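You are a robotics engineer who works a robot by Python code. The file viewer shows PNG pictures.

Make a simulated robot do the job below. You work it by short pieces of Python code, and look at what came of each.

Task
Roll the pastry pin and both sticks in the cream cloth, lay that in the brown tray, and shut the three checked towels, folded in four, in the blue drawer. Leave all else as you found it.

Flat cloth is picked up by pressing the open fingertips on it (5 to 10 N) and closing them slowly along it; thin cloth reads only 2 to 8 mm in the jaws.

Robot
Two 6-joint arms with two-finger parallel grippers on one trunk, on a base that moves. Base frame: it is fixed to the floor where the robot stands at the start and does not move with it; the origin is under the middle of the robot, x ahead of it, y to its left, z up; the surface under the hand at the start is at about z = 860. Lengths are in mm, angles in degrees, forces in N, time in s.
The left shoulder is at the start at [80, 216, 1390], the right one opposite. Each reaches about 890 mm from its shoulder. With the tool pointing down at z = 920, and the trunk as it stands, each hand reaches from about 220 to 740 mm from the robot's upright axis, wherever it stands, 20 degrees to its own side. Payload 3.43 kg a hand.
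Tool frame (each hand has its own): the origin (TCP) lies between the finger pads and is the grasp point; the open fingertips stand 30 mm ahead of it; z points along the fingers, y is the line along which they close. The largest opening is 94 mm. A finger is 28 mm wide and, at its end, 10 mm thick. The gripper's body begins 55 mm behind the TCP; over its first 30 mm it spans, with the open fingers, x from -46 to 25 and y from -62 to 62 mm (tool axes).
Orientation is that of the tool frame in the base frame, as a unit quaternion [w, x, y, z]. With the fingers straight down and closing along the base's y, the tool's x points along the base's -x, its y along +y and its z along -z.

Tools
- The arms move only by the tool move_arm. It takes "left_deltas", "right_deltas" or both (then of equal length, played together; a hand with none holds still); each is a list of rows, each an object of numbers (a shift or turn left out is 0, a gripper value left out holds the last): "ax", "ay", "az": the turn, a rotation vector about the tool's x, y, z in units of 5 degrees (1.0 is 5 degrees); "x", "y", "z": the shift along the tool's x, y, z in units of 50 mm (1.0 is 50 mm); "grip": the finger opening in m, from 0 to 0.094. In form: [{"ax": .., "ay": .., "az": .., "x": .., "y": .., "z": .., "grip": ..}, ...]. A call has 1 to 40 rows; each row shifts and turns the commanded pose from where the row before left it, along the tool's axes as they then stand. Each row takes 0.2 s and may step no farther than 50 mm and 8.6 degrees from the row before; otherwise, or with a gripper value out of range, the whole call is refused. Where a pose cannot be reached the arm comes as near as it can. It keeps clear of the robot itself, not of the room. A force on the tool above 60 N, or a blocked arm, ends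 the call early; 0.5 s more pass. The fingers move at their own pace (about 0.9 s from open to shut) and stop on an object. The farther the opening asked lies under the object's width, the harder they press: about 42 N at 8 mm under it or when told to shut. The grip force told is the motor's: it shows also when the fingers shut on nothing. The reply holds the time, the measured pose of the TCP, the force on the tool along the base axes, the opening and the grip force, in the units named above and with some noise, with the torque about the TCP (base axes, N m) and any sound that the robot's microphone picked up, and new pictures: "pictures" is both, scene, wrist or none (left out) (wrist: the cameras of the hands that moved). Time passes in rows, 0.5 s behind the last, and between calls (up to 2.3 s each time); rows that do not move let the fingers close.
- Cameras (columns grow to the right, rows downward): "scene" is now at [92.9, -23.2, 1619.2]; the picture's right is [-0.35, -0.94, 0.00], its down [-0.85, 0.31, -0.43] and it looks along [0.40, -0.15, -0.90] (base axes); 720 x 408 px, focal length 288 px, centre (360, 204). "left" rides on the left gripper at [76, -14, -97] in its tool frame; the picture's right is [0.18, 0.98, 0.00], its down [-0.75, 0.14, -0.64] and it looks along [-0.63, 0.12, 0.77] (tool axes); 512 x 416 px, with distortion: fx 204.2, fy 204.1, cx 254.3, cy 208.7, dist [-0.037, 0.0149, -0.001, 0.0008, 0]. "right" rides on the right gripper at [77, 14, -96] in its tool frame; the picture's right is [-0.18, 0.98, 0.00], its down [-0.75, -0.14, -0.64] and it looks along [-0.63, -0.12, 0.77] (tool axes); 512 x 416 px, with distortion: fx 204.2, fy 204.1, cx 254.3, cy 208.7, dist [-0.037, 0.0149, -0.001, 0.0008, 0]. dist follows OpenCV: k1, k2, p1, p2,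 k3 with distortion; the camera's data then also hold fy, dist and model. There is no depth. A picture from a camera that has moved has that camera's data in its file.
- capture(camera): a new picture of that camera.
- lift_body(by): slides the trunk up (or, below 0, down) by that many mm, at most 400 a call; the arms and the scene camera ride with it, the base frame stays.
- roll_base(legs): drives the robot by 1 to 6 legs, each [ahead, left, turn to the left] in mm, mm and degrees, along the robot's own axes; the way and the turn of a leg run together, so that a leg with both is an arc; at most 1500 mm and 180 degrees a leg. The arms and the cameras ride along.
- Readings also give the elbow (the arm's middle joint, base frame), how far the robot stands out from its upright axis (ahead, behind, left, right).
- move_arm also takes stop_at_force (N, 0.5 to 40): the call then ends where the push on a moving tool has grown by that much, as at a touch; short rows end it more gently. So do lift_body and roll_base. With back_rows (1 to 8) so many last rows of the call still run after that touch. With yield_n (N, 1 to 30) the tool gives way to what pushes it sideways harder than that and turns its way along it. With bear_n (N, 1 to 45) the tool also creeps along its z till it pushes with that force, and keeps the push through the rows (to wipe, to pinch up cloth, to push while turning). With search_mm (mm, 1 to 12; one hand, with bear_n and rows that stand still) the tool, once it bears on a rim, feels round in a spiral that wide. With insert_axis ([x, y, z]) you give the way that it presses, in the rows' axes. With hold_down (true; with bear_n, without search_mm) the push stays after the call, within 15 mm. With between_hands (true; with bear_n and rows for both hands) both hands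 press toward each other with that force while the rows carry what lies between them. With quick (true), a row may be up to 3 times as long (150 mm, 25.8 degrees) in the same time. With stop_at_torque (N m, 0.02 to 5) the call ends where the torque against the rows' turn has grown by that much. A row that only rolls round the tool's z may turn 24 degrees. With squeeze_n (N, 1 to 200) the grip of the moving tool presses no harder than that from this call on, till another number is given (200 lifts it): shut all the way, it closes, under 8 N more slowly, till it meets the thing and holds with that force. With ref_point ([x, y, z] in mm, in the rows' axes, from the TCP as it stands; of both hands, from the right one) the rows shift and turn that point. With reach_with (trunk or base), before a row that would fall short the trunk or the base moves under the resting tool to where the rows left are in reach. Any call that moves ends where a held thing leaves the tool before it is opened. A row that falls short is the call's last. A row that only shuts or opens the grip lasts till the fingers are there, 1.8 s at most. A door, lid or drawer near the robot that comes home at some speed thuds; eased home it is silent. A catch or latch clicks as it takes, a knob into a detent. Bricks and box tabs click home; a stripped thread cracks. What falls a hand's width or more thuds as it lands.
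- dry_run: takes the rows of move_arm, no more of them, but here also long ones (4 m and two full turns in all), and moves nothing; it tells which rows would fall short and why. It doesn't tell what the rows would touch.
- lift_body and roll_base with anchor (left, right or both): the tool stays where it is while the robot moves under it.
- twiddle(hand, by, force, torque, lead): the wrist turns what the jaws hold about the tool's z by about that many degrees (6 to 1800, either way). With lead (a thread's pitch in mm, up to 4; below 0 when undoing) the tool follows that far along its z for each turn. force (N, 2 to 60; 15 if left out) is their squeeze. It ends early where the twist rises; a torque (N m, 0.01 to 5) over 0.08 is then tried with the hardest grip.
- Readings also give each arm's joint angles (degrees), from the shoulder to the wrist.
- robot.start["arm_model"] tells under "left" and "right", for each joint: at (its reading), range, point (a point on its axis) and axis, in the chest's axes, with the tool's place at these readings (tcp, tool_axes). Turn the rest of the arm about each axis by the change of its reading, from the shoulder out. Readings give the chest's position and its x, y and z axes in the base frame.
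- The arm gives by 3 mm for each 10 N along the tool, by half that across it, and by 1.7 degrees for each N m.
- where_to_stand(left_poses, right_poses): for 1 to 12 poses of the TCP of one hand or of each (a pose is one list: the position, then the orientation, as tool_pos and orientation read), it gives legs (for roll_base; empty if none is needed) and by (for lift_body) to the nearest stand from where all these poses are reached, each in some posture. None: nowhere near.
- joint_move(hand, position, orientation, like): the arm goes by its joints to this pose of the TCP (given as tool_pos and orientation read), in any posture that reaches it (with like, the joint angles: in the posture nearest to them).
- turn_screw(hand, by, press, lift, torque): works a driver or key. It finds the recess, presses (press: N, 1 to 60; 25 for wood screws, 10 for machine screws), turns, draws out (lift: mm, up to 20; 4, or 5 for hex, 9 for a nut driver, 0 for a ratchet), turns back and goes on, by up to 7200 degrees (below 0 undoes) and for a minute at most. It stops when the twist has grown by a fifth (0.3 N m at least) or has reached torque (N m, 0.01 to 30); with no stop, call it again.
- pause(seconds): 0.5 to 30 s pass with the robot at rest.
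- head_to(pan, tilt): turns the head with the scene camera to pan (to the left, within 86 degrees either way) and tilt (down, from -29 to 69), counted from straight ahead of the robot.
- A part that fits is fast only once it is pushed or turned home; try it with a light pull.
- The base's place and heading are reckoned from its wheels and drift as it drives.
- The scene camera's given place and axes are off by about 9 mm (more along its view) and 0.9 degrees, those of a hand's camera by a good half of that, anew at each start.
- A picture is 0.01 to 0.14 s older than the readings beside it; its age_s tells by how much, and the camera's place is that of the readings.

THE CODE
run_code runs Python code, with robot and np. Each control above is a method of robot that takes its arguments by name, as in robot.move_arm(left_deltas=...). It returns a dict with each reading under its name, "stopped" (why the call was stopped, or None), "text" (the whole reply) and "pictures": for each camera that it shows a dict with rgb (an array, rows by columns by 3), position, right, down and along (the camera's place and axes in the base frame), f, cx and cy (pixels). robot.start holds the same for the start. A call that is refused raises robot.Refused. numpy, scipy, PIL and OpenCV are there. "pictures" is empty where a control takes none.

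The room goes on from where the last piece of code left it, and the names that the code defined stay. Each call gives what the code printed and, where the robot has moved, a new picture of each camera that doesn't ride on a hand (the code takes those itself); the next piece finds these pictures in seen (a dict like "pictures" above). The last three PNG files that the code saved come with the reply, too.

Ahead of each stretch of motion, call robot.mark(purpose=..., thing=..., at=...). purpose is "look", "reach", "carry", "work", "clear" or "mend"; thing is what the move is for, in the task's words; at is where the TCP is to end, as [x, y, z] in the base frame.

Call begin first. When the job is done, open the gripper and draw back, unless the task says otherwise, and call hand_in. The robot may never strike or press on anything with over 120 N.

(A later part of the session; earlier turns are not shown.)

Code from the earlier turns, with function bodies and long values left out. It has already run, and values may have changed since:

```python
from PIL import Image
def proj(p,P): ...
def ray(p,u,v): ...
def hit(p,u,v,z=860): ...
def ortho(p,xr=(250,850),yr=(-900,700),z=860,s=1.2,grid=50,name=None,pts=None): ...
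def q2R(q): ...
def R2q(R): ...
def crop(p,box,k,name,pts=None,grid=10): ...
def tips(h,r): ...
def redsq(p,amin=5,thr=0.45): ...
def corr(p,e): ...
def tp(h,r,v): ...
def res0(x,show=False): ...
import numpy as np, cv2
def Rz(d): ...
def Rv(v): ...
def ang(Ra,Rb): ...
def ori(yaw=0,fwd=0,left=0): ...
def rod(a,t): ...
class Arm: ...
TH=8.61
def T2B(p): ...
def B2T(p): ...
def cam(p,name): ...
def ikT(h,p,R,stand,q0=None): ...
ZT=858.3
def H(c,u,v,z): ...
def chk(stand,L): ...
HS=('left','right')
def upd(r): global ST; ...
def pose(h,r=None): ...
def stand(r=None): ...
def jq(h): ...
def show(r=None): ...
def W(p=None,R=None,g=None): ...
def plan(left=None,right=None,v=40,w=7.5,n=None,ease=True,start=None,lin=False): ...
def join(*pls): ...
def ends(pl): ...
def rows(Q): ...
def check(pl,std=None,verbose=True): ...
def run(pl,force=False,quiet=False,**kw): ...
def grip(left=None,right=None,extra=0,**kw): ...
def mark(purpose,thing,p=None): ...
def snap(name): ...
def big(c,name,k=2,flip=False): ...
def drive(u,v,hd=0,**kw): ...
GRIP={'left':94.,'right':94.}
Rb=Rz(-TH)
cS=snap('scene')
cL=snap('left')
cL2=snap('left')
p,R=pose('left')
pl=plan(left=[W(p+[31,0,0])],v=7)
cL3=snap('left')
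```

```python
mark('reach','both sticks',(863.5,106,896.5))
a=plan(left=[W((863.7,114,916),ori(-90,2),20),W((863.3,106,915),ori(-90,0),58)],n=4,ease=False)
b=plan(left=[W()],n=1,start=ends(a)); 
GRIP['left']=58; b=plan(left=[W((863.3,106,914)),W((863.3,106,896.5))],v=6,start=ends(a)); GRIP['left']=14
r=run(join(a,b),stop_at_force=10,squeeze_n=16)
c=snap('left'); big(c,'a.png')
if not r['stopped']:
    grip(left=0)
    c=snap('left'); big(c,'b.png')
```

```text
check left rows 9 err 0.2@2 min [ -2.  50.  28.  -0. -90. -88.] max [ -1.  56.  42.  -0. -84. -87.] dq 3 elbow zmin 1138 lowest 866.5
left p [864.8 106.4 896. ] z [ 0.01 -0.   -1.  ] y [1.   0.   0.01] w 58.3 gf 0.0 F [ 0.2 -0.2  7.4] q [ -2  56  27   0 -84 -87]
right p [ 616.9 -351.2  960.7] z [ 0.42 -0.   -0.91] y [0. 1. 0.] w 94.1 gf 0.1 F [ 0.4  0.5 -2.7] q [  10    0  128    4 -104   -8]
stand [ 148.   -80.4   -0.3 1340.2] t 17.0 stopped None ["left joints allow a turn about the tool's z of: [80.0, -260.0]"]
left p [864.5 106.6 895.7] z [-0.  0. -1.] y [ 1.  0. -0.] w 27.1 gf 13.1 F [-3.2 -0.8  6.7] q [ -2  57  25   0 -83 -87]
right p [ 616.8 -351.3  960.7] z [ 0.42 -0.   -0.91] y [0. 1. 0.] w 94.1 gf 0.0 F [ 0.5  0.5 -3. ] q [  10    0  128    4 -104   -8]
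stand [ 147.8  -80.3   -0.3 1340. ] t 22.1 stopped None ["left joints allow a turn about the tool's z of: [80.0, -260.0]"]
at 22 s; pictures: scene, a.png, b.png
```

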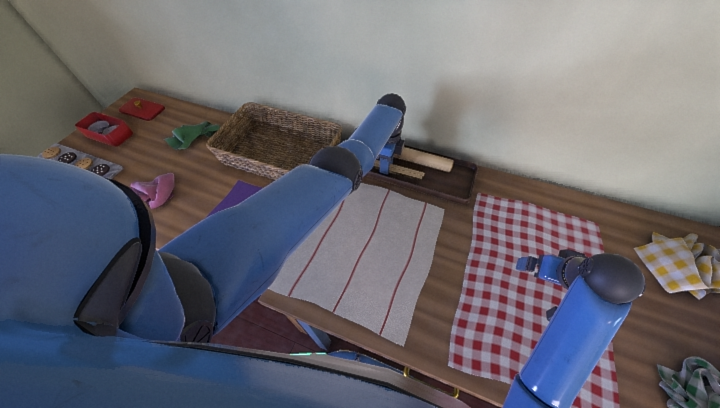

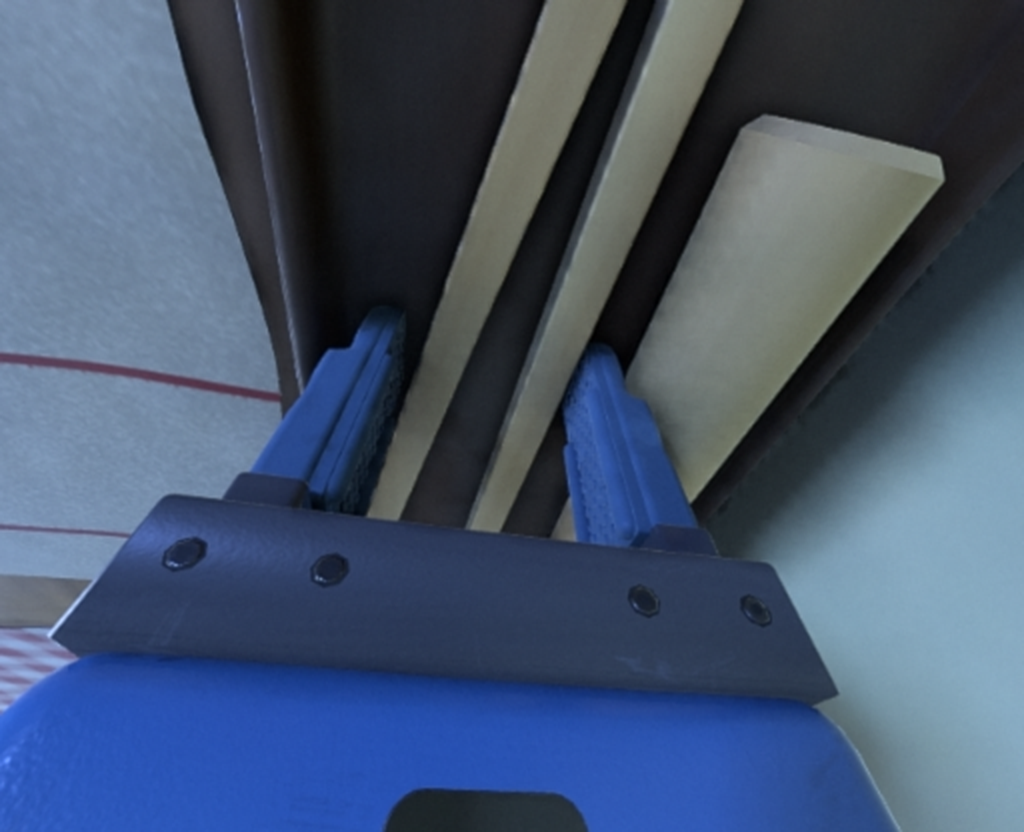

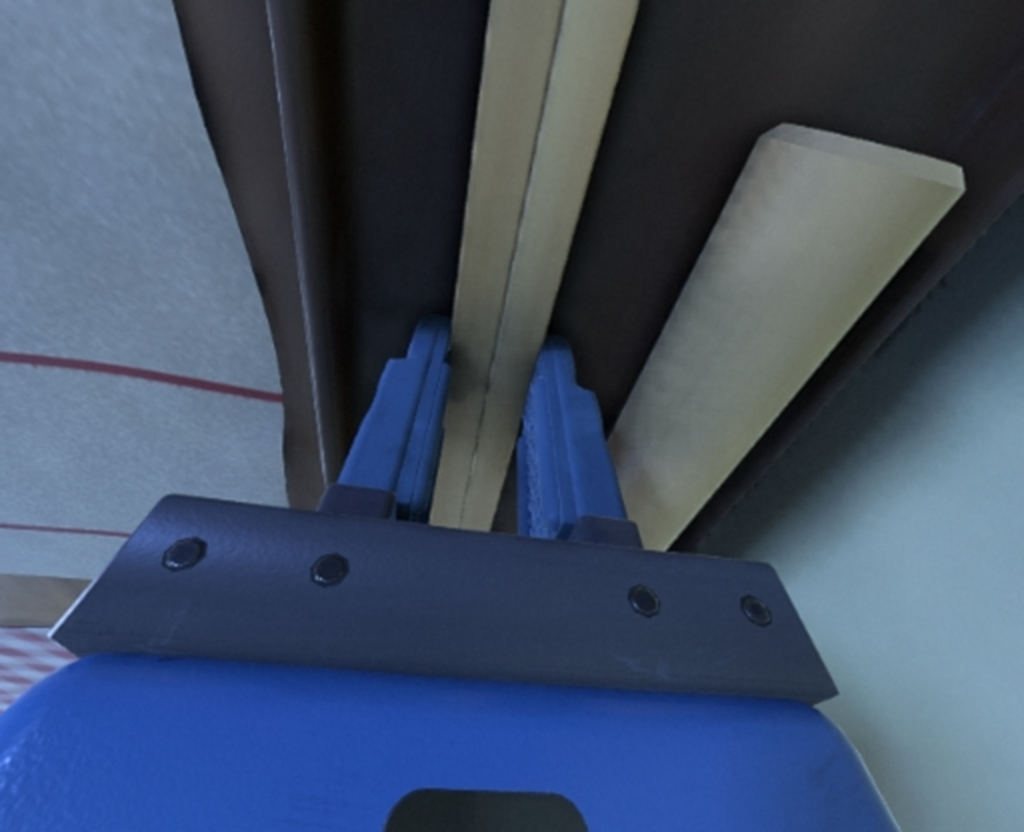

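```python
mark('carry','both sticks',(627,62,895))
pl=plan(left=[W((858,105,925)),W((790,92,942),ori(-90,2)),W((665,68,925),ori(-90,4)),W((627,62,901),ori(-90,1.5))],v=32)
run(pl)
pl=plan(left=[W((627,62,894))],n=3,ease=False)
r=run(pl,stop_at_force=6)
c=snap('left'); big(c,'a.png')
cS=snap('scene');_=ortho(cS,xr=(300,1020),yr=(-300,400),s=1.6,z=ZT,name='o.png')
```

```text
check left rows 11 err 7.4@10 min [ -10.   10.   25.   -1. -115.  -87.] max [ -2.  58. 108.  -0. -83. -80.] dq 15 elbow zmin 990 lowest 865.7
Traceback (most recent call last):
  File "code15", line 4, in <module>
    run(pl)
    ~~~^^^^
RuntimeError: out of reach
at 22 s; pictures: none, as the robot has not moved
```

```python
pl=plan(left=[W((858,105,925)),W((790,92,942),ori(-90,4)),W((665,68,925),ori(-90,8)),W((626,62,901),ori(-90,5))],v=32)
run(pl)
pl=plan(left=[W((626,62,895))],n=3,ease=False)
r=run(pl,stop_at_force=6)
c=snap('left'); big(c,'a.png')
cS=snap('scene');_=ortho(cS,xr=(300,1020),yr=(-300,400),s=1.6,z=ZT,name='o.png')
```

```text
check left rows 11 err 0.2@11 min [ -11.    8.   25.   -1. -113.  -87.] max [ -2.  58. 110.  -0. -83. -80.] dq 16 elbow zmin 987 lowest 865.7
left p [626.4  61.8 896.5] z [ 0.09 -0.   -1.  ] y [1.   0.   0.09] w 27.1 gf 13.3 F [0.9 0.4 0.5] q [ -11    8  110   -1 -112  -79]
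right p [ 617.8 -351.   960.3] z [ 0.42 -0.   -0.91] y [0. 1. 0.] w 94.1 gf 0.1 F [ 0.4  0.7 -3.5] q [  10    0  128    4 -104   -8]
stand [ 149.4  -80.    -0.4 1340. ] t 26.7 stopped None ["left joints allow a turn about the tool's z of: [90.0, -250.0]"]
 check left rows 3 err 0.0@0 min [ -11.    8.  110.   -1. -112.  -79.] max [ -11.    8.  110.   -1. -112.  -79.] dq 0 elbow zmin 986 lowest 864.2
left p [625.6  62.4 894.9] z [ 0.09 -0.   -1.  ] y [1.   0.   0.09] w 27.1 gf 13.4 F [ 0.8 -0.4  0.4] q [ -10    8  110   -1 -112  -80]
right p [ 617.8 -351.   960.2] z [ 0.42 -0.   -0.91] y [ 0.  1. -0.] w 94.1 gf 0.0 F [ 0.4  0.5 -3.5] q [  10    0  128    4 -104   -8]
stand [ 149.5  -80.1   -0.3 1340. ] t 27.6 stopped None ["left joints allow a turn about the tool's z of: [90.0, -250.0]"]
at 28 s; pictures: scene, a.png, o.png
```

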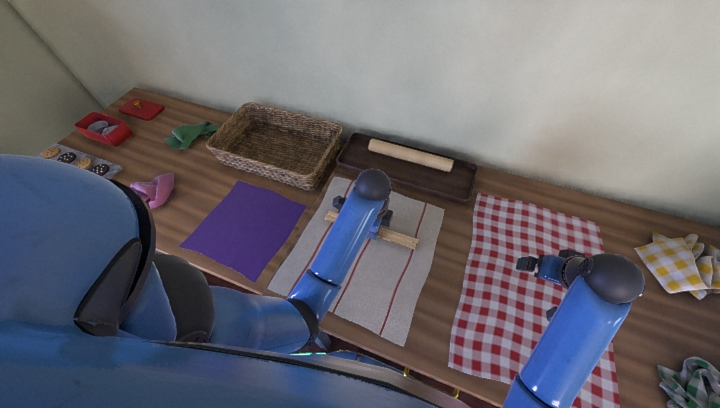

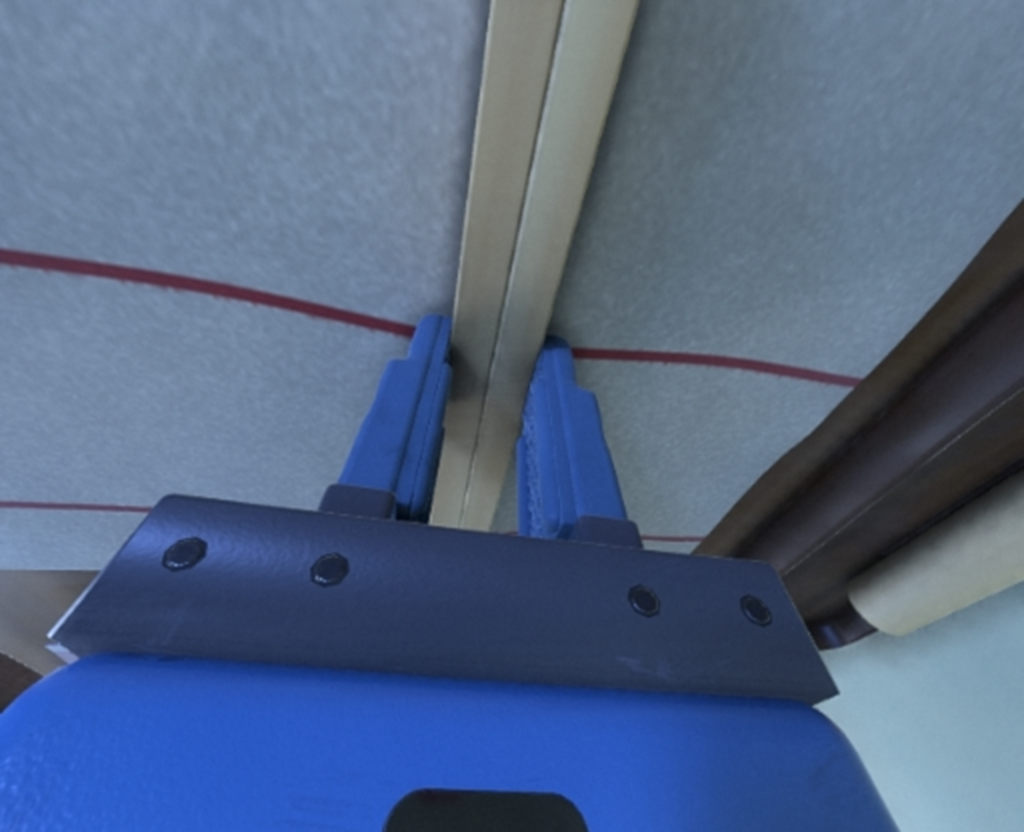

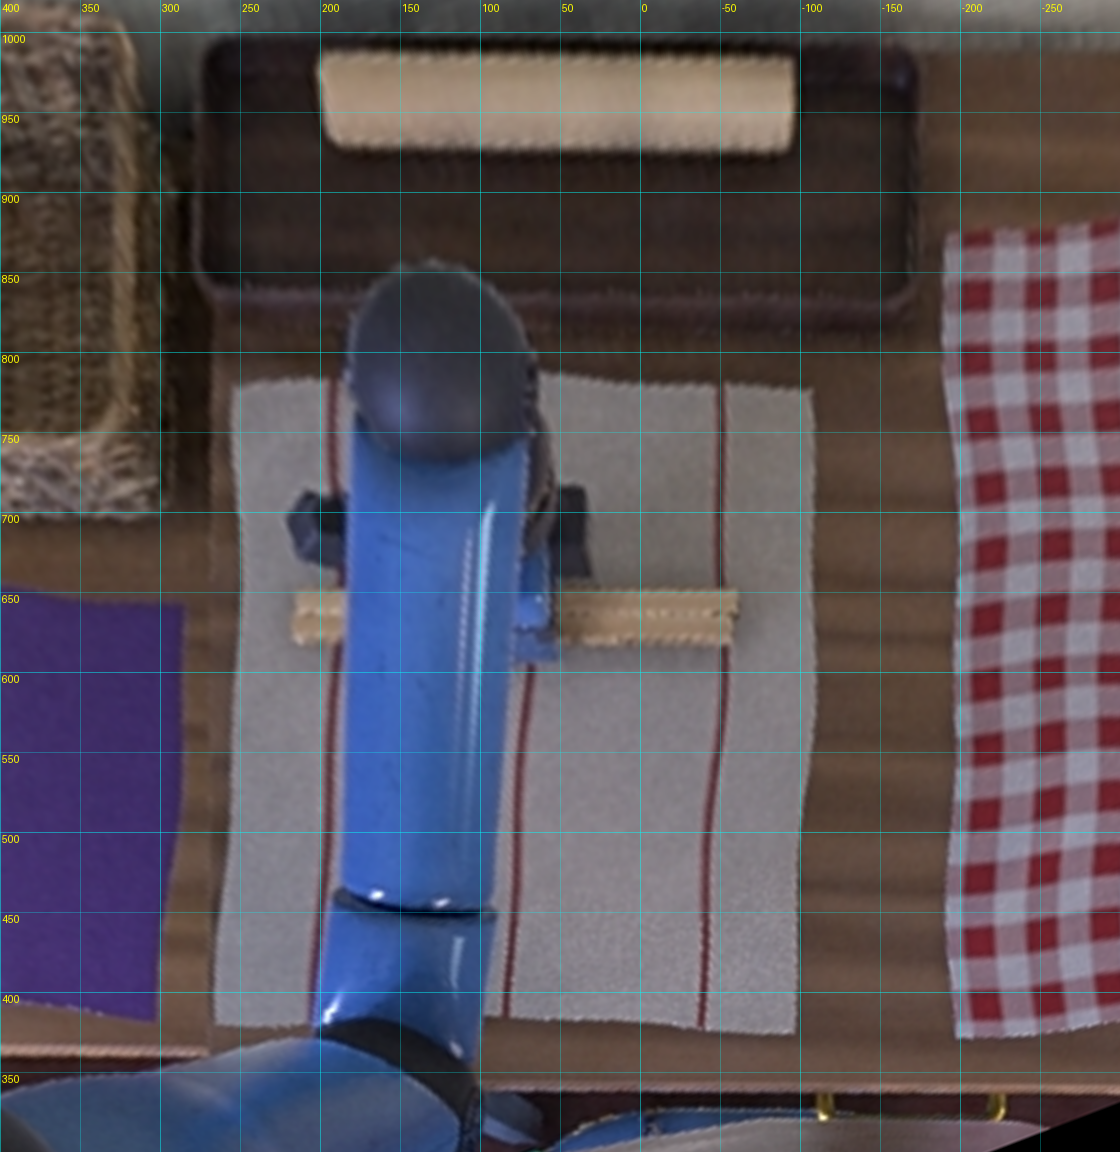

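```python
mark('clear','both sticks',(630,62,925))
GRIP['left']=27
a=plan(left=[W((625.8,62,893.8))],n=1,ease=False)
b=plan(left=[W(g=38)],n=3,ease=False,start=ends(a))
b['left']=[b['left'][0]]+[(q[0],q[1],38) for q in b['left'][1:]]
run(join(a,b),quiet=True)
Rp=ori(-90,21); PC=np.array([929.5,47,883.5]); Pg=PC-24*Rp[:,2]
mark('reach','pastry pin',Pg)
pl=plan(left=[W((628,62,920),ori(-90,9)),W((760,55,950),ori(-90,16),49),W(Pg-42*Rp[:,2]+[-15,0,8],Rp),W(Pg-34*Rp[:,2],Rp)],v=36)
run(pl)
c=snap('left'); big(c,'a.png'); print(c['position'].round(1))
_=ortho(c,xr=(860,1000),yr=(-110,200),s=4.5,z=883.5,grid=20,name='b.png')
```

```text
check left rows 11 err 0.0@10 min [ -11.    7.   51.   -3. -113.  -82.] max [ -8.  47. 115.  -1. -77. -79.] dq 9 elbow zmin 986 lowest 861.8
left p [909.1  47.8 937.7] z [ 0.36 -0.01 -0.93] y [ 0.93 -0.    0.36] w 47.3 gf 0.0 F [-1.   0.6  0. ] q [ -8  47  50  -3 -77 -82]
right p [ 617.9 -351.1  960.1] z [ 0.42 -0.   -0.91] y [0. 1. 0.] w 94.1 gf 0.0 F [ 0.6  0.5 -3.6] q [  10    0  128    4 -104   -8]
stand [ 149.6  -80.1   -0.3 1340. ] t 32.1 stopped None ["left joints allow a turn about the tool's z of: [90.0, -250.0]"]
[ 870.1  122.3 1018.4]
at 32 s; pictures: scene, a.png, b.png
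```

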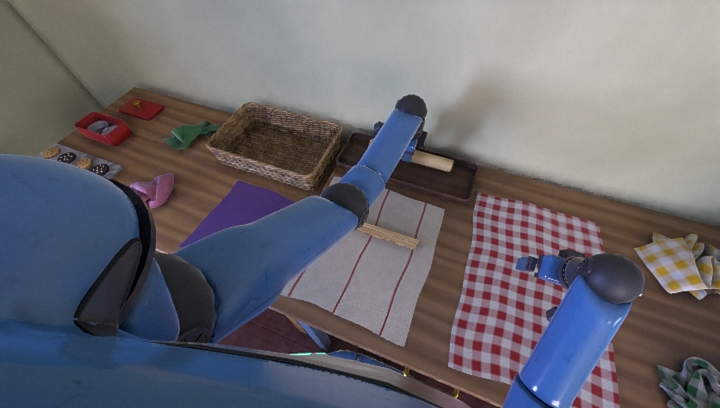

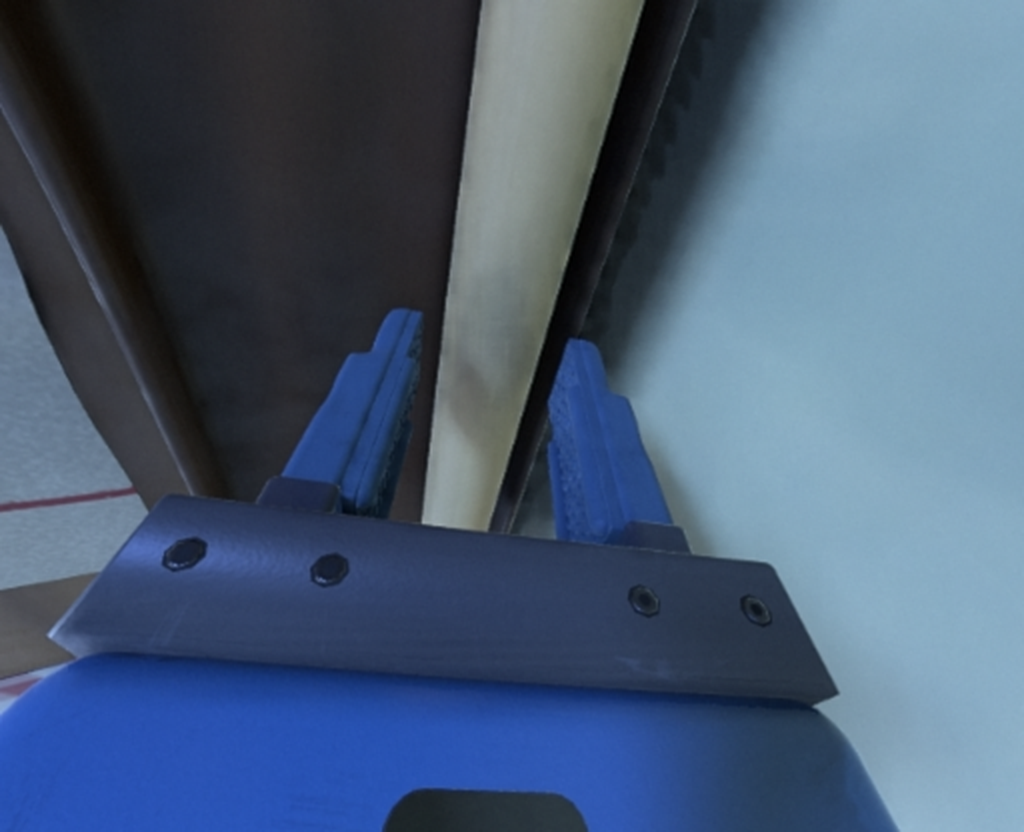

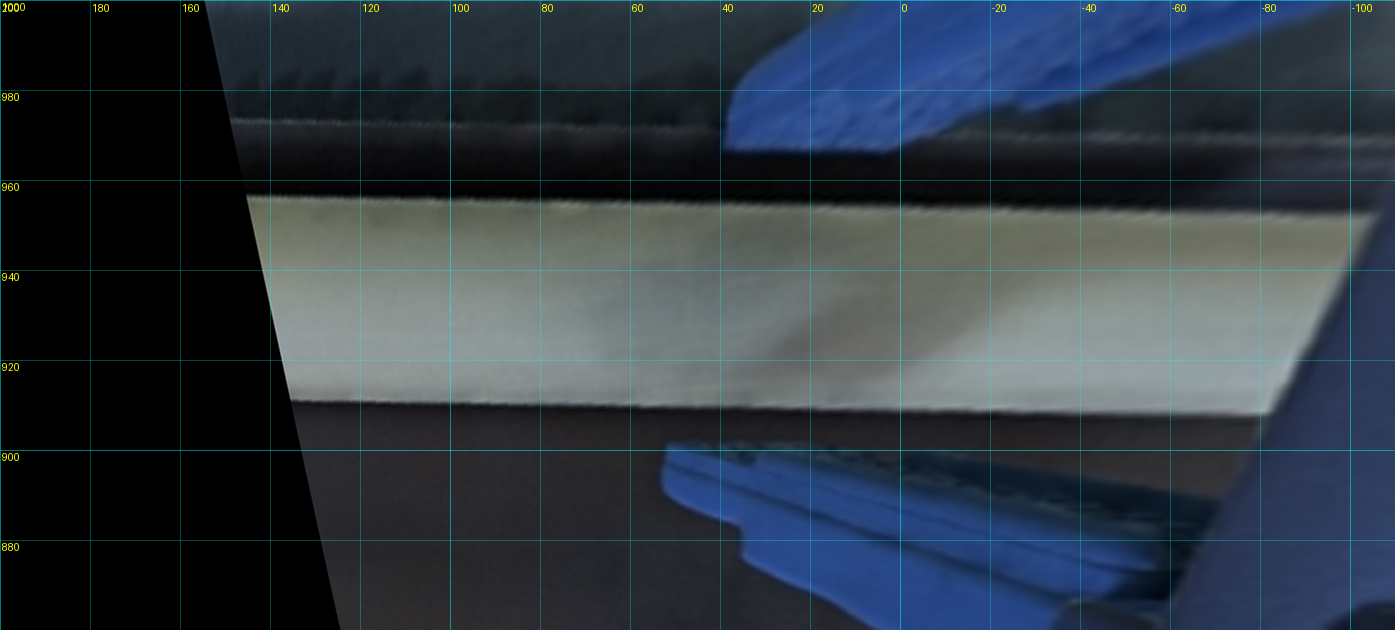

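```python
Rp=ori(-90.8,20); PC=np.array([931.2,47,882.8]); Pg=PC-23.5*Rp[:,2]
r=run(plan(left=[W(Pg,Rp)],v=9),stop_at_force=12)
if not r['stopped']:
    r=grip(left=0,squeeze_n=28)
    c=snap('left'); big(c,'a.png')
    assert 35<r['left_width']<44
    p,R=pose('left'); rel=R.T@(PC-p); print(rel)
    Rq=ori(-90,16); Q=np.array([589,73,882.5]); Pq=Q-Rq@np.array([0,0,rel[2]])
    mark('carry','pastry pin',Pq)
    run(plan(left=[W(p+[-6,0,25]),W((820,55,950),Rq),W((630,70,940),Rq),W(Pq+[0,0,5],Rq)],v=32))
    c=snap('left'); big(c,'b.png')
    cS=snap('scene');_=ortho(cS,xr=(300,1020),yr=(-300,400),s=1.6,z=ZT,name='o.png')
```

```text
check left rows 6 err 0.1@1 min [ -8.  47.  32.  -3. -77. -82.] max [ -8.  54.  50.  -3. -66. -82.] dq 4 elbow zmin 1122 lowest 864.8
left p [921.9  46.7 905.6] z [ 0.34  0.   -0.94] y [ 0.94 -0.01  0.34] w 47.3 gf 0.1 F [-0.2 -0.4  3.2] q [ -8  53  33  -3 -67 -82]
right p [ 617.  -351.1  960.6] z [ 0.42 -0.   -0.91] y [0. 1. 0.] w 94.1 gf 0.1 F [ 0.8  0.6 -3.4] q [  10    0  128    4 -104   -8]
stand [ 148.3  -80.1   -0.4 1340.1] t 34.0 stopped None ["left joints allow a turn about the tool's z of: [90.0, -250.0]"]
left p [923.   47.2 904.5] z [ 0.34  0.   -0.94] y [ 0.94 -0.01  0.34] w 39.4 gf 17.5 F [0.  0.2 1.1] q [ -8  54  33  -3 -66 -82]
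right p [ 617.9 -351.1  960.1] z [ 0.42 -0.   -0.91] y [ 0.  1. -0.] w 94.1 gf 0.0 F [ 0.8  0.5 -3.3] q [  10    0  128    4 -104   -8]
stand [ 149.6  -80.    -0.3 1340. ] t 34.8 stopped None ["left joints allow a turn about the tool's z of: [90.0, -250.0]"]
[-0.22051897  0.34542142 23.20825668]
 check left rows 14 err 0.1@3 min [ -12.   -4.   32.   -3. -110.  -82.] max [ -8.  54. 125.  -2. -66. -79.] dq 12 elbow zmin 976 lowest 872.8
left p [582.   72.2 908.7] z [ 0.28 -0.   -0.96] y [0.96 0.01 0.28] w 39.1 gf 24.8 F [ 1.5 -0.6 -1. ] q [ -12   -4  125   -4 -105  -79]
right p [ 617.8 -350.9  960.3] z [ 0.42 -0.   -0.91] y [0. 1. 0.] w 94.1 gf 0.0 F [ 0.4  0.6 -3. ] q [  10    0  128    4 -104   -8]
stand [ 149.3  -80.    -0.4 1340. ] t 37.9 stopped None ["left joints allow a turn about the tool's z of: [90.0, -250.0]"]
at 38 s; pictures: scene, a.png, b.png, o.png
```

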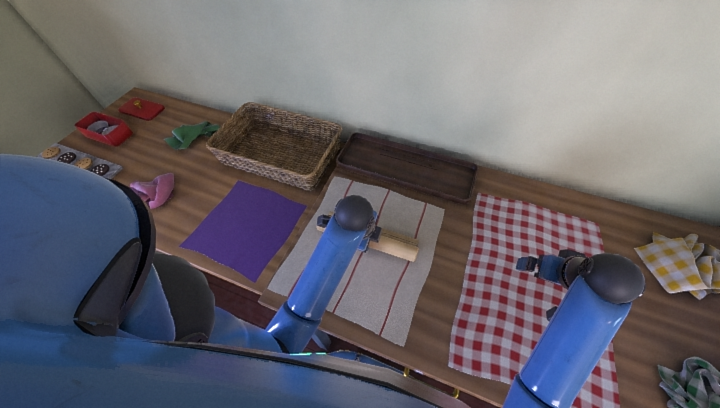

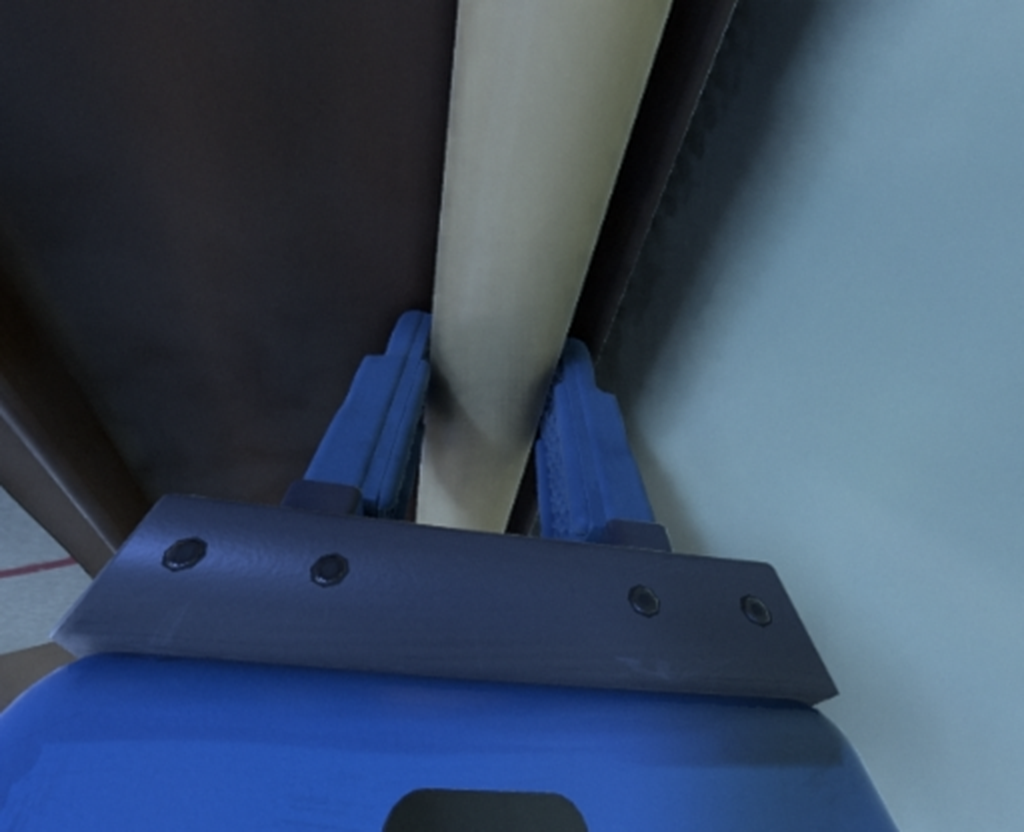

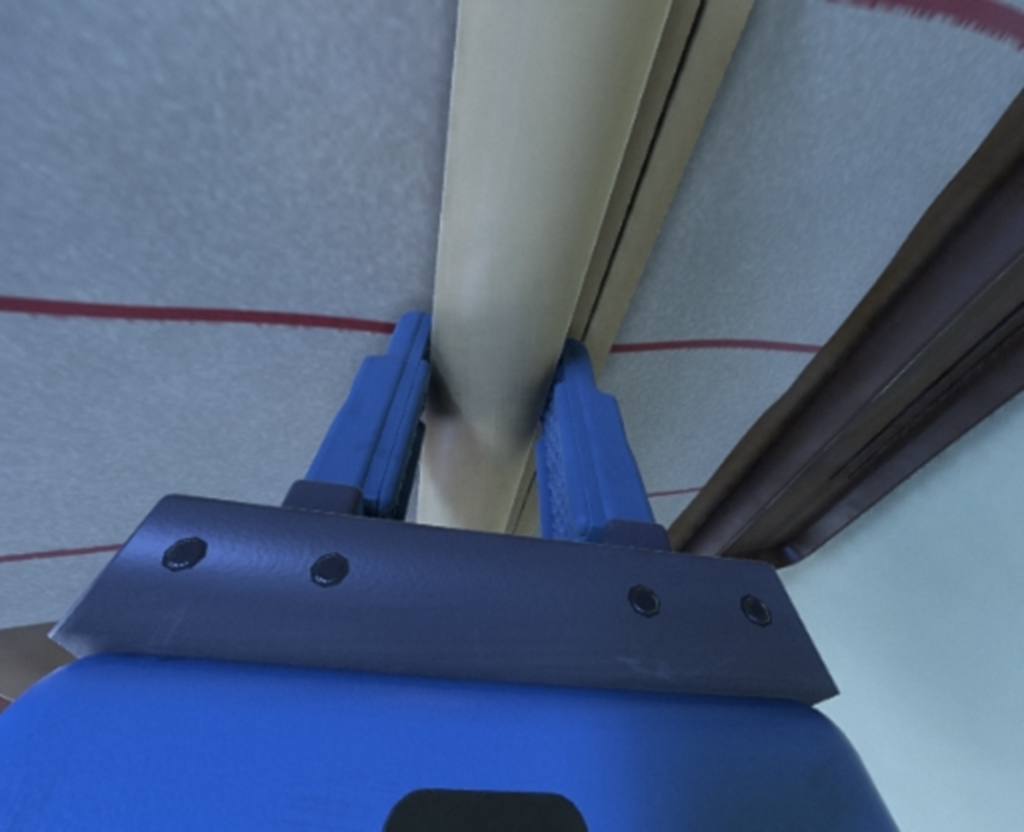

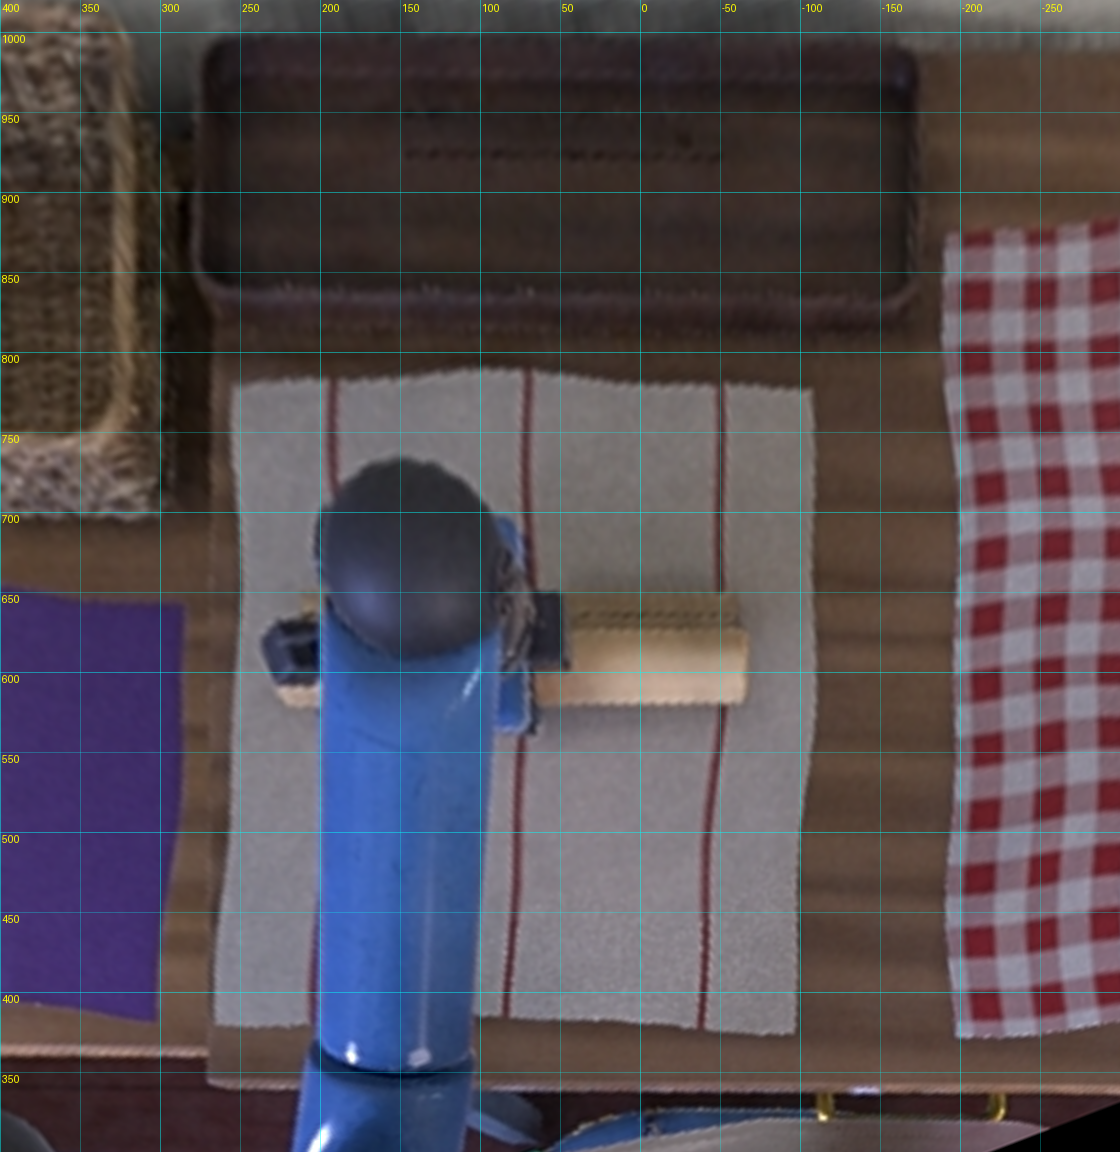

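```python
p,R=pose('left')
r=run(plan(left=[W(p+[3.5,0.5,-5.5])],n=3,ease=False),stop_at_force=6)
mark('clear','pastry pin',p+[0,0,35])
grip(left=48)
p,R=pose('left')
mark('reach','cream cloth, far edge',(753,198,892))
pl=plan(left=[W(p-32*R[:,2]),W((690,160,945),ori(-90,5),36),W((753,198,905),ori(-90,0))],
        right=[W((635,-320,962),ori(8,22)),W((715,-130,950),ori(65,6),36),W((750,-52,905),ori(90,0))],v=38)
run(pl)
cl=snap('left');cr=snap('right')
Image.fromarray(np.hstack([cl['rgb'],cr['rgb']])).resize((1792,728),Image.LANCZOS).save('a.png')
A=ortho(cl,xr=(560,830),yr=(70,290),s=3,z=860.5,grid=20,name='t1.png');B=ortho(cr,xr=(560,830),yr=(-150,70),s=3,z=860.5,grid=20,name='t2.png')
Image.fromarray(np.hstack([np.array(Image.open('t1.png')),np.array(Image.open('t2.png'))])).save('b.png')
import os; os.remove('t1.png'); os.remove('t2.png')
```

```text
check left rows 3 err 0.0@3 min [ -12.   -5.  124.   -3. -105.  -79.] max [ -11.   -4.  125.   -3. -103.  -79.] dq 0 elbow zmin 976 lowest 871.6
left p [586.8  72.2 903.2] z [ 0.28 -0.   -0.96] y [0.96 0.01 0.28] w 39.1 gf 24.9 F [ 0.4 -0.1 -1.4] q [ -12   -4  124   -3 -104  -79]
right p [ 617.9 -351.   960.1] z [ 0.42 -0.   -0.91] y [0. 1. 0.] w 94.1 gf 0.0 F [ 0.5  0.7 -3.1] q [  10    0  128    4 -104   -8]
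stand [ 149.6  -79.9   -0.3 1340. ] t 38.9 stopped None ["left joints allow a turn about the tool's z of: [90.0, -250.0]"]
left p [586.5  73.  903. ] z [ 0.28 -0.   -0.96] y [0.96 0.01 0.28] w 48.2 gf 0.0 F [ 0.7 -0.3  1.1] q [ -11   -4  124   -3 -104  -79]
right p [ 617.7 -351.   960.2] z [ 0.42 -0.   -0.91] y [0. 1. 0.] w 94.1 gf 0.1 F [ 0.5  0.7 -3.1] q [  10    0  128    4 -104   -8]
stand [ 149.3  -80.1   -0.4 1340. ] t 39.7 stopped None ["left joints allow a turn about the tool's z of: [90.0, -250.0]"]
 check left rows 14 err 12.1@9 min [ -12.   -4.   78.   -4. -115.  -97.] max [   7.   30.  129.    0. -103.  -79.] dq 7 elbow zmin 976 lowest 864.6
 check right rows 14 err 0.0@13 min [ -25.    0.   62.   -3. -114.  -65.] max [  10.   39.  128.    4. -101.   -8.] dq 8 elbow zmin 978 lowest 875.0
Traceback (most recent call last):
  File "code19", line 10, in <module>
    run(pl)
    ~~~^^^^
RuntimeError: out of reach
at 40 s; pictures: scene
```

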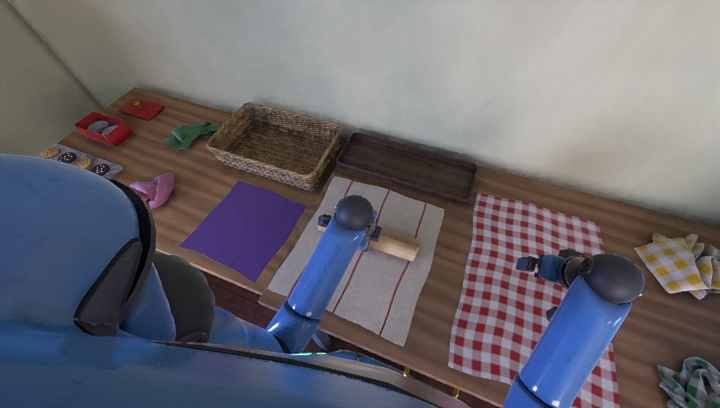

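```python
p,R=pose('left')
pl=plan(left=[W(p-32*R[:,2]),W((690,160,940),ori(-90,12),36),W((753,198,905),ori(-90,0))],
        right=[W((635,-320,962),ori(8,22)),W((715,-130,945),ori(65,7),36),W((750,-52,905),ori(90,0))],v=38)
run(pl)
def pair(cl,cr,name,k=1.75):
    im=np.hstack([cl['rgb'],cr['rgb']]); Image.fromarray(im).resize((int(im.shape[1]*k),int(im.shape[0]*k)),Image.LANCZOS).save(name)
import io,os
def oimg(c,**kw):
    b=io.BytesIO(); b.name='x.png'; ortho(c,name=b,**kw); b.seek(0); return np.array(Image.open(b).convert('RGB'))
cl=snap('left');cr=snap('right'); pair(cl,cr,'a.png')
Image.fromarray(np.hstack([oimg(cl,xr=(560,830),yr=(70,290),s=3,z=860.5,grid=20),oimg(cr,xr=(560,830),yr=(-150,70),s=3,z=860.5,grid=20)])).save('b.png')
```

```text
check left rows 14 err 0.1@3 min [ -12.   -4.   78.   -4. -111.  -97.] max [   7.   30.  129.    1. -103.  -79.] dq 9 elbow zmin 976 lowest 864.6
 check right rows 14 err 0.0@13 min [ -25.    0.   62.   -3. -112.  -65.] max [  10.   39.  128.    4. -101.   -8.] dq 8 elbow zmin 978 lowest 875.0
left p [753.  197.3 905.6] z [-0.  0. -1.] y [ 1.   -0.01 -0.  ] w 36.2 gf 0.1 F [-1.2 -1.1 -1.2] q [   7   30   78    0 -109  -97]
right p [749.4 -51.9 904.8] z [-0.  0. -1.] y [-1.  0.  0.] w 36.0 gf 0.1 F [ 1.7  0.6 -0.9] q [ -25   39   62    0 -102  -65]
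stand [ 149.   -80.2   -0.4 1340. ] t 43.1 stopped None ["left joints allow a turn about the tool's z of: [70.0, -270.0]", "right joints allow a turn about the tool's z of: [230.0, -100.0]"]
at 43 s; pictures: scene, a.png, b.png
```

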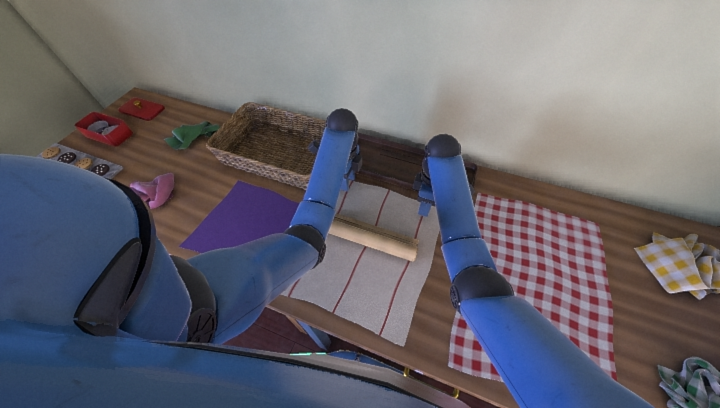

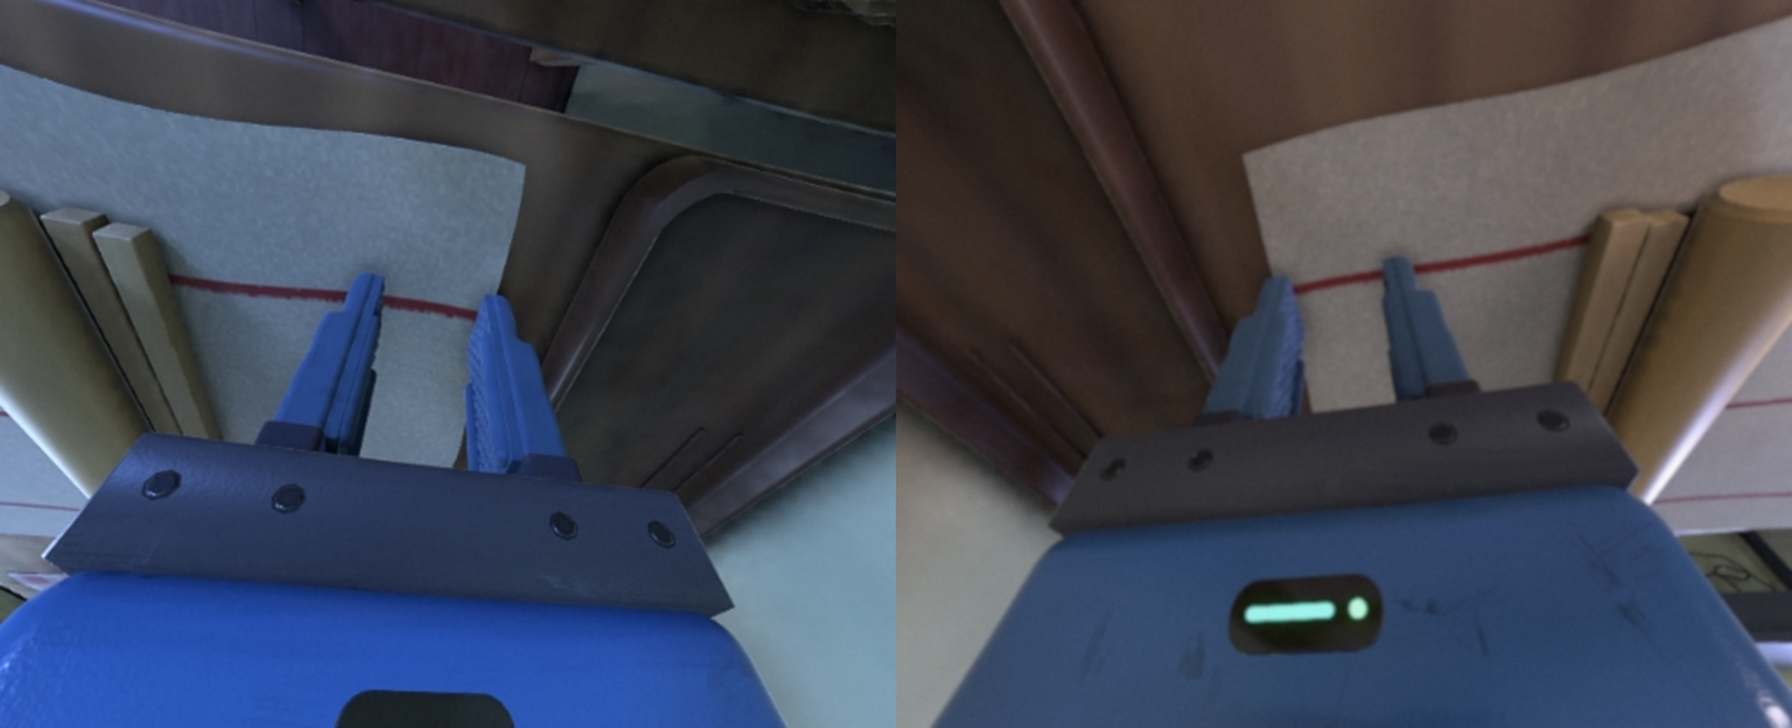

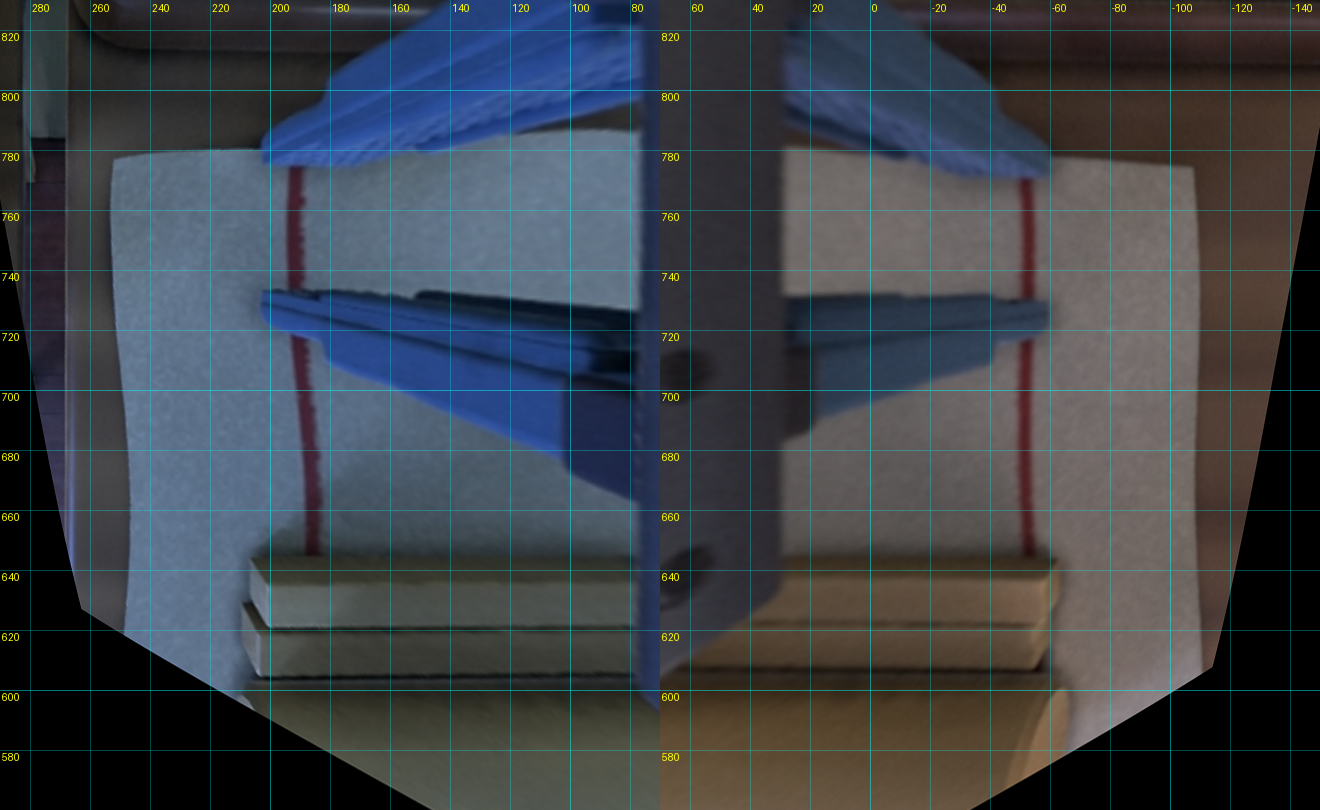

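```python
def pinch(hands,F=7,step=5,pre=3,sq=200):
    a={}
    n=max(int(np.ceil((GRIP[h]-12)/step)) for h in hands)
    for h in hands:
        gs=np.linspace(GRIP[h],12,n+1)[1:]
        a[h+'_deltas']=[{'x':0.0}]*pre+[{'grip':float(g)/1000} for g in gs]+[{'grip':0.0}]+[{'x':0.0}]
        GRIP[h]=0
    r=upd(robot.move_arm(**a,bear_n=F,squeeze_n=sq)); show(); return r
run(plan(left=[W((752.5,197,892.5),ori(-90))],right=[W((749.5,-52,892.5),ori(90))],v=7),quiet=True); show()
r=pinch(HS)
cl=snap('left');cr=snap('right'); pair(cl,cr,'a.png')
```

```text
left p [752.7 195.9 892.1] z [-0.  0. -1.] y [ 1.  0. -0.] w 36.2 gf 0.1 F [ 0.7 -1.1  0. ] q [   7   30   77    0 -106  -96]
right p [750.1 -52.  892.4] z [-0.   -0.01 -1.  ] y [-1.   -0.01  0.  ] w 36.0 gf 0.1 F [ 0.7  0.8 -0.1] q [ -26   39   60    0 -100  -65]
stand [ 149.4  -80.2   -0.4 1340. ] t 44.4 stopped None ["left joints allow a turn about the tool's z of: [70.0, -260.0]", "right joints allow a turn about the tool's z of: [230.0, -100.0]"]
left p [752.1 196.2 891. ] z [ 0. -0. -1.] y [1. 0. 0.] w 2.2 gf 8.8 F [ 0.9 -2.3  6.9] q [   7   30   77    0 -106  -97]
right p [749.8 -51.4 891.1] z [ 0.01  0.   -1.  ] y [-1.   -0.01 -0.01] w 2.2 gf 6.9 F [1.4 3.5 7.1] q [-26  39  60   0 -99 -65]
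stand [ 147.3  -80.5   -0.3 1340.1] t 51.7 stopped None ["left joints allow a turn about the tool's z of: [70.0, -260.0]", "right joints allow a turn about the tool's z of: [230.0, -100.0]"]
at 52 s; pictures: scene, a.png
```

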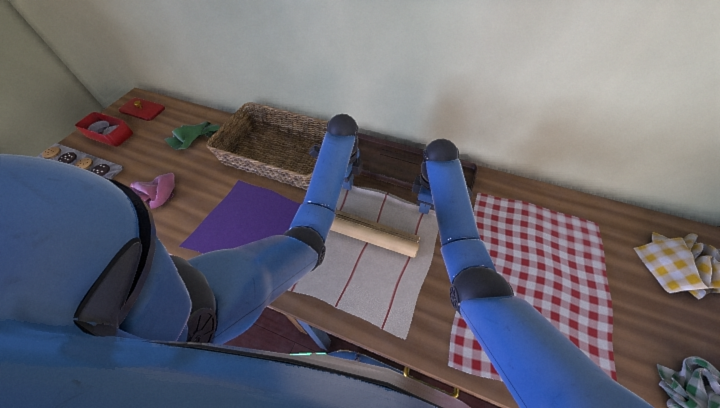

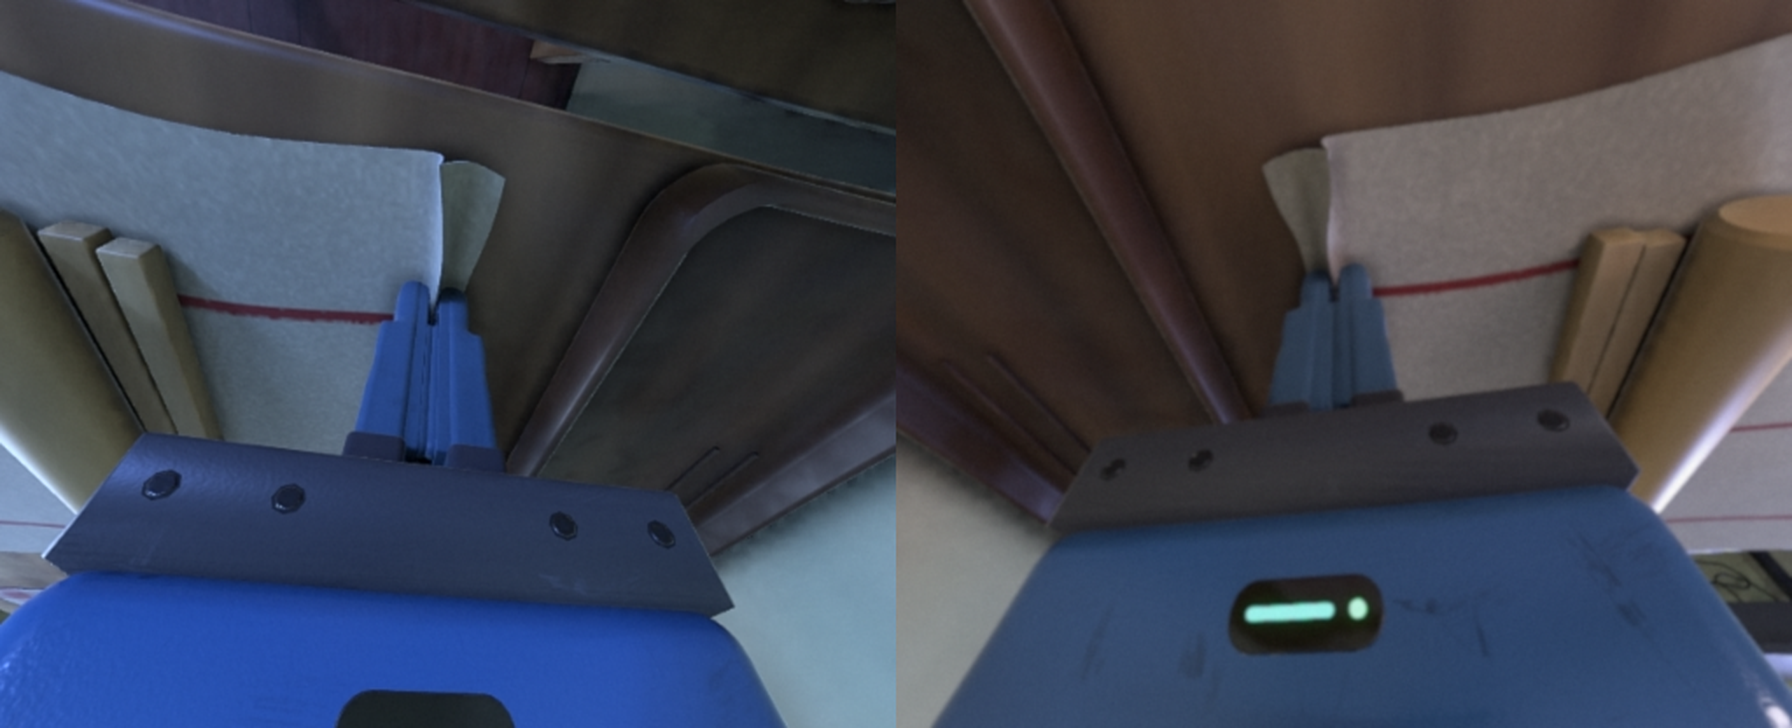

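```python
def TW(tip,R,g=None): return W(np.array(tip,float)-30*R[:,2],R,g)
mark('work','cream cloth: fold the edge over pin and sticks',(560,198,915))
path=[(748,874,3),(735,904,12),(704,934,23),(661,946,30),(624,938,33),(600,918,34),(584,900,34)]
pl=plan(left=[TW((u+1,197,z),ori(-90,f)) for u,z,f in path],right=[TW((u-1,-52,z),ori(90,f)) for u,z,f in path],v=18,w=5)
run(pl)
cl=snap('left');cr=snap('right'); pair(cl,cr,'a.png')
cS=snap('scene'); crop(cS,(260,160,480,350),6,'b.png',grid=0)
```

```text
check left rows 15 err 0.1@15 min [   7.  -16.   77.    0. -107. -104.] max [ 16.  30. 134.   9. -84. -97.] dq 8 elbow zmin 976 lowest 860.9
 check right rows 15 err 0.1@15 min [ -48.   -0.   60.  -24. -102.  -65.] max [-25.  39. 119.  -0. -93. -50.] dq 9 elbow zmin 978 lowest 861.0
left p [567.7 196.4 921.8] z [ 0.56  0.   -0.83] y [ 0.83 -0.    0.56] w 2.2 gf 7.9 F [ 0.5 -0.4  2.4] q [  16  -17  133    8  -84 -104]
right p [565.5 -51.4 921.2] z [ 0.55 -0.   -0.83] y [-0.83  0.   -0.55] w 2.2 gf 7.5 F [ 1.9  1.4 -1.2] q [-48   0 118 -24 -93 -49]
stand [ 148.6  -80.1   -0.3 1340.1] t 55.2 stopped None ["left joints allow a turn about the tool's z of: [60.0, -270.0]", "right joints allow a turn about the tool's z of: [220.0, -120.0]"]
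at 55 s; pictures: scene, a.png, b.png
```

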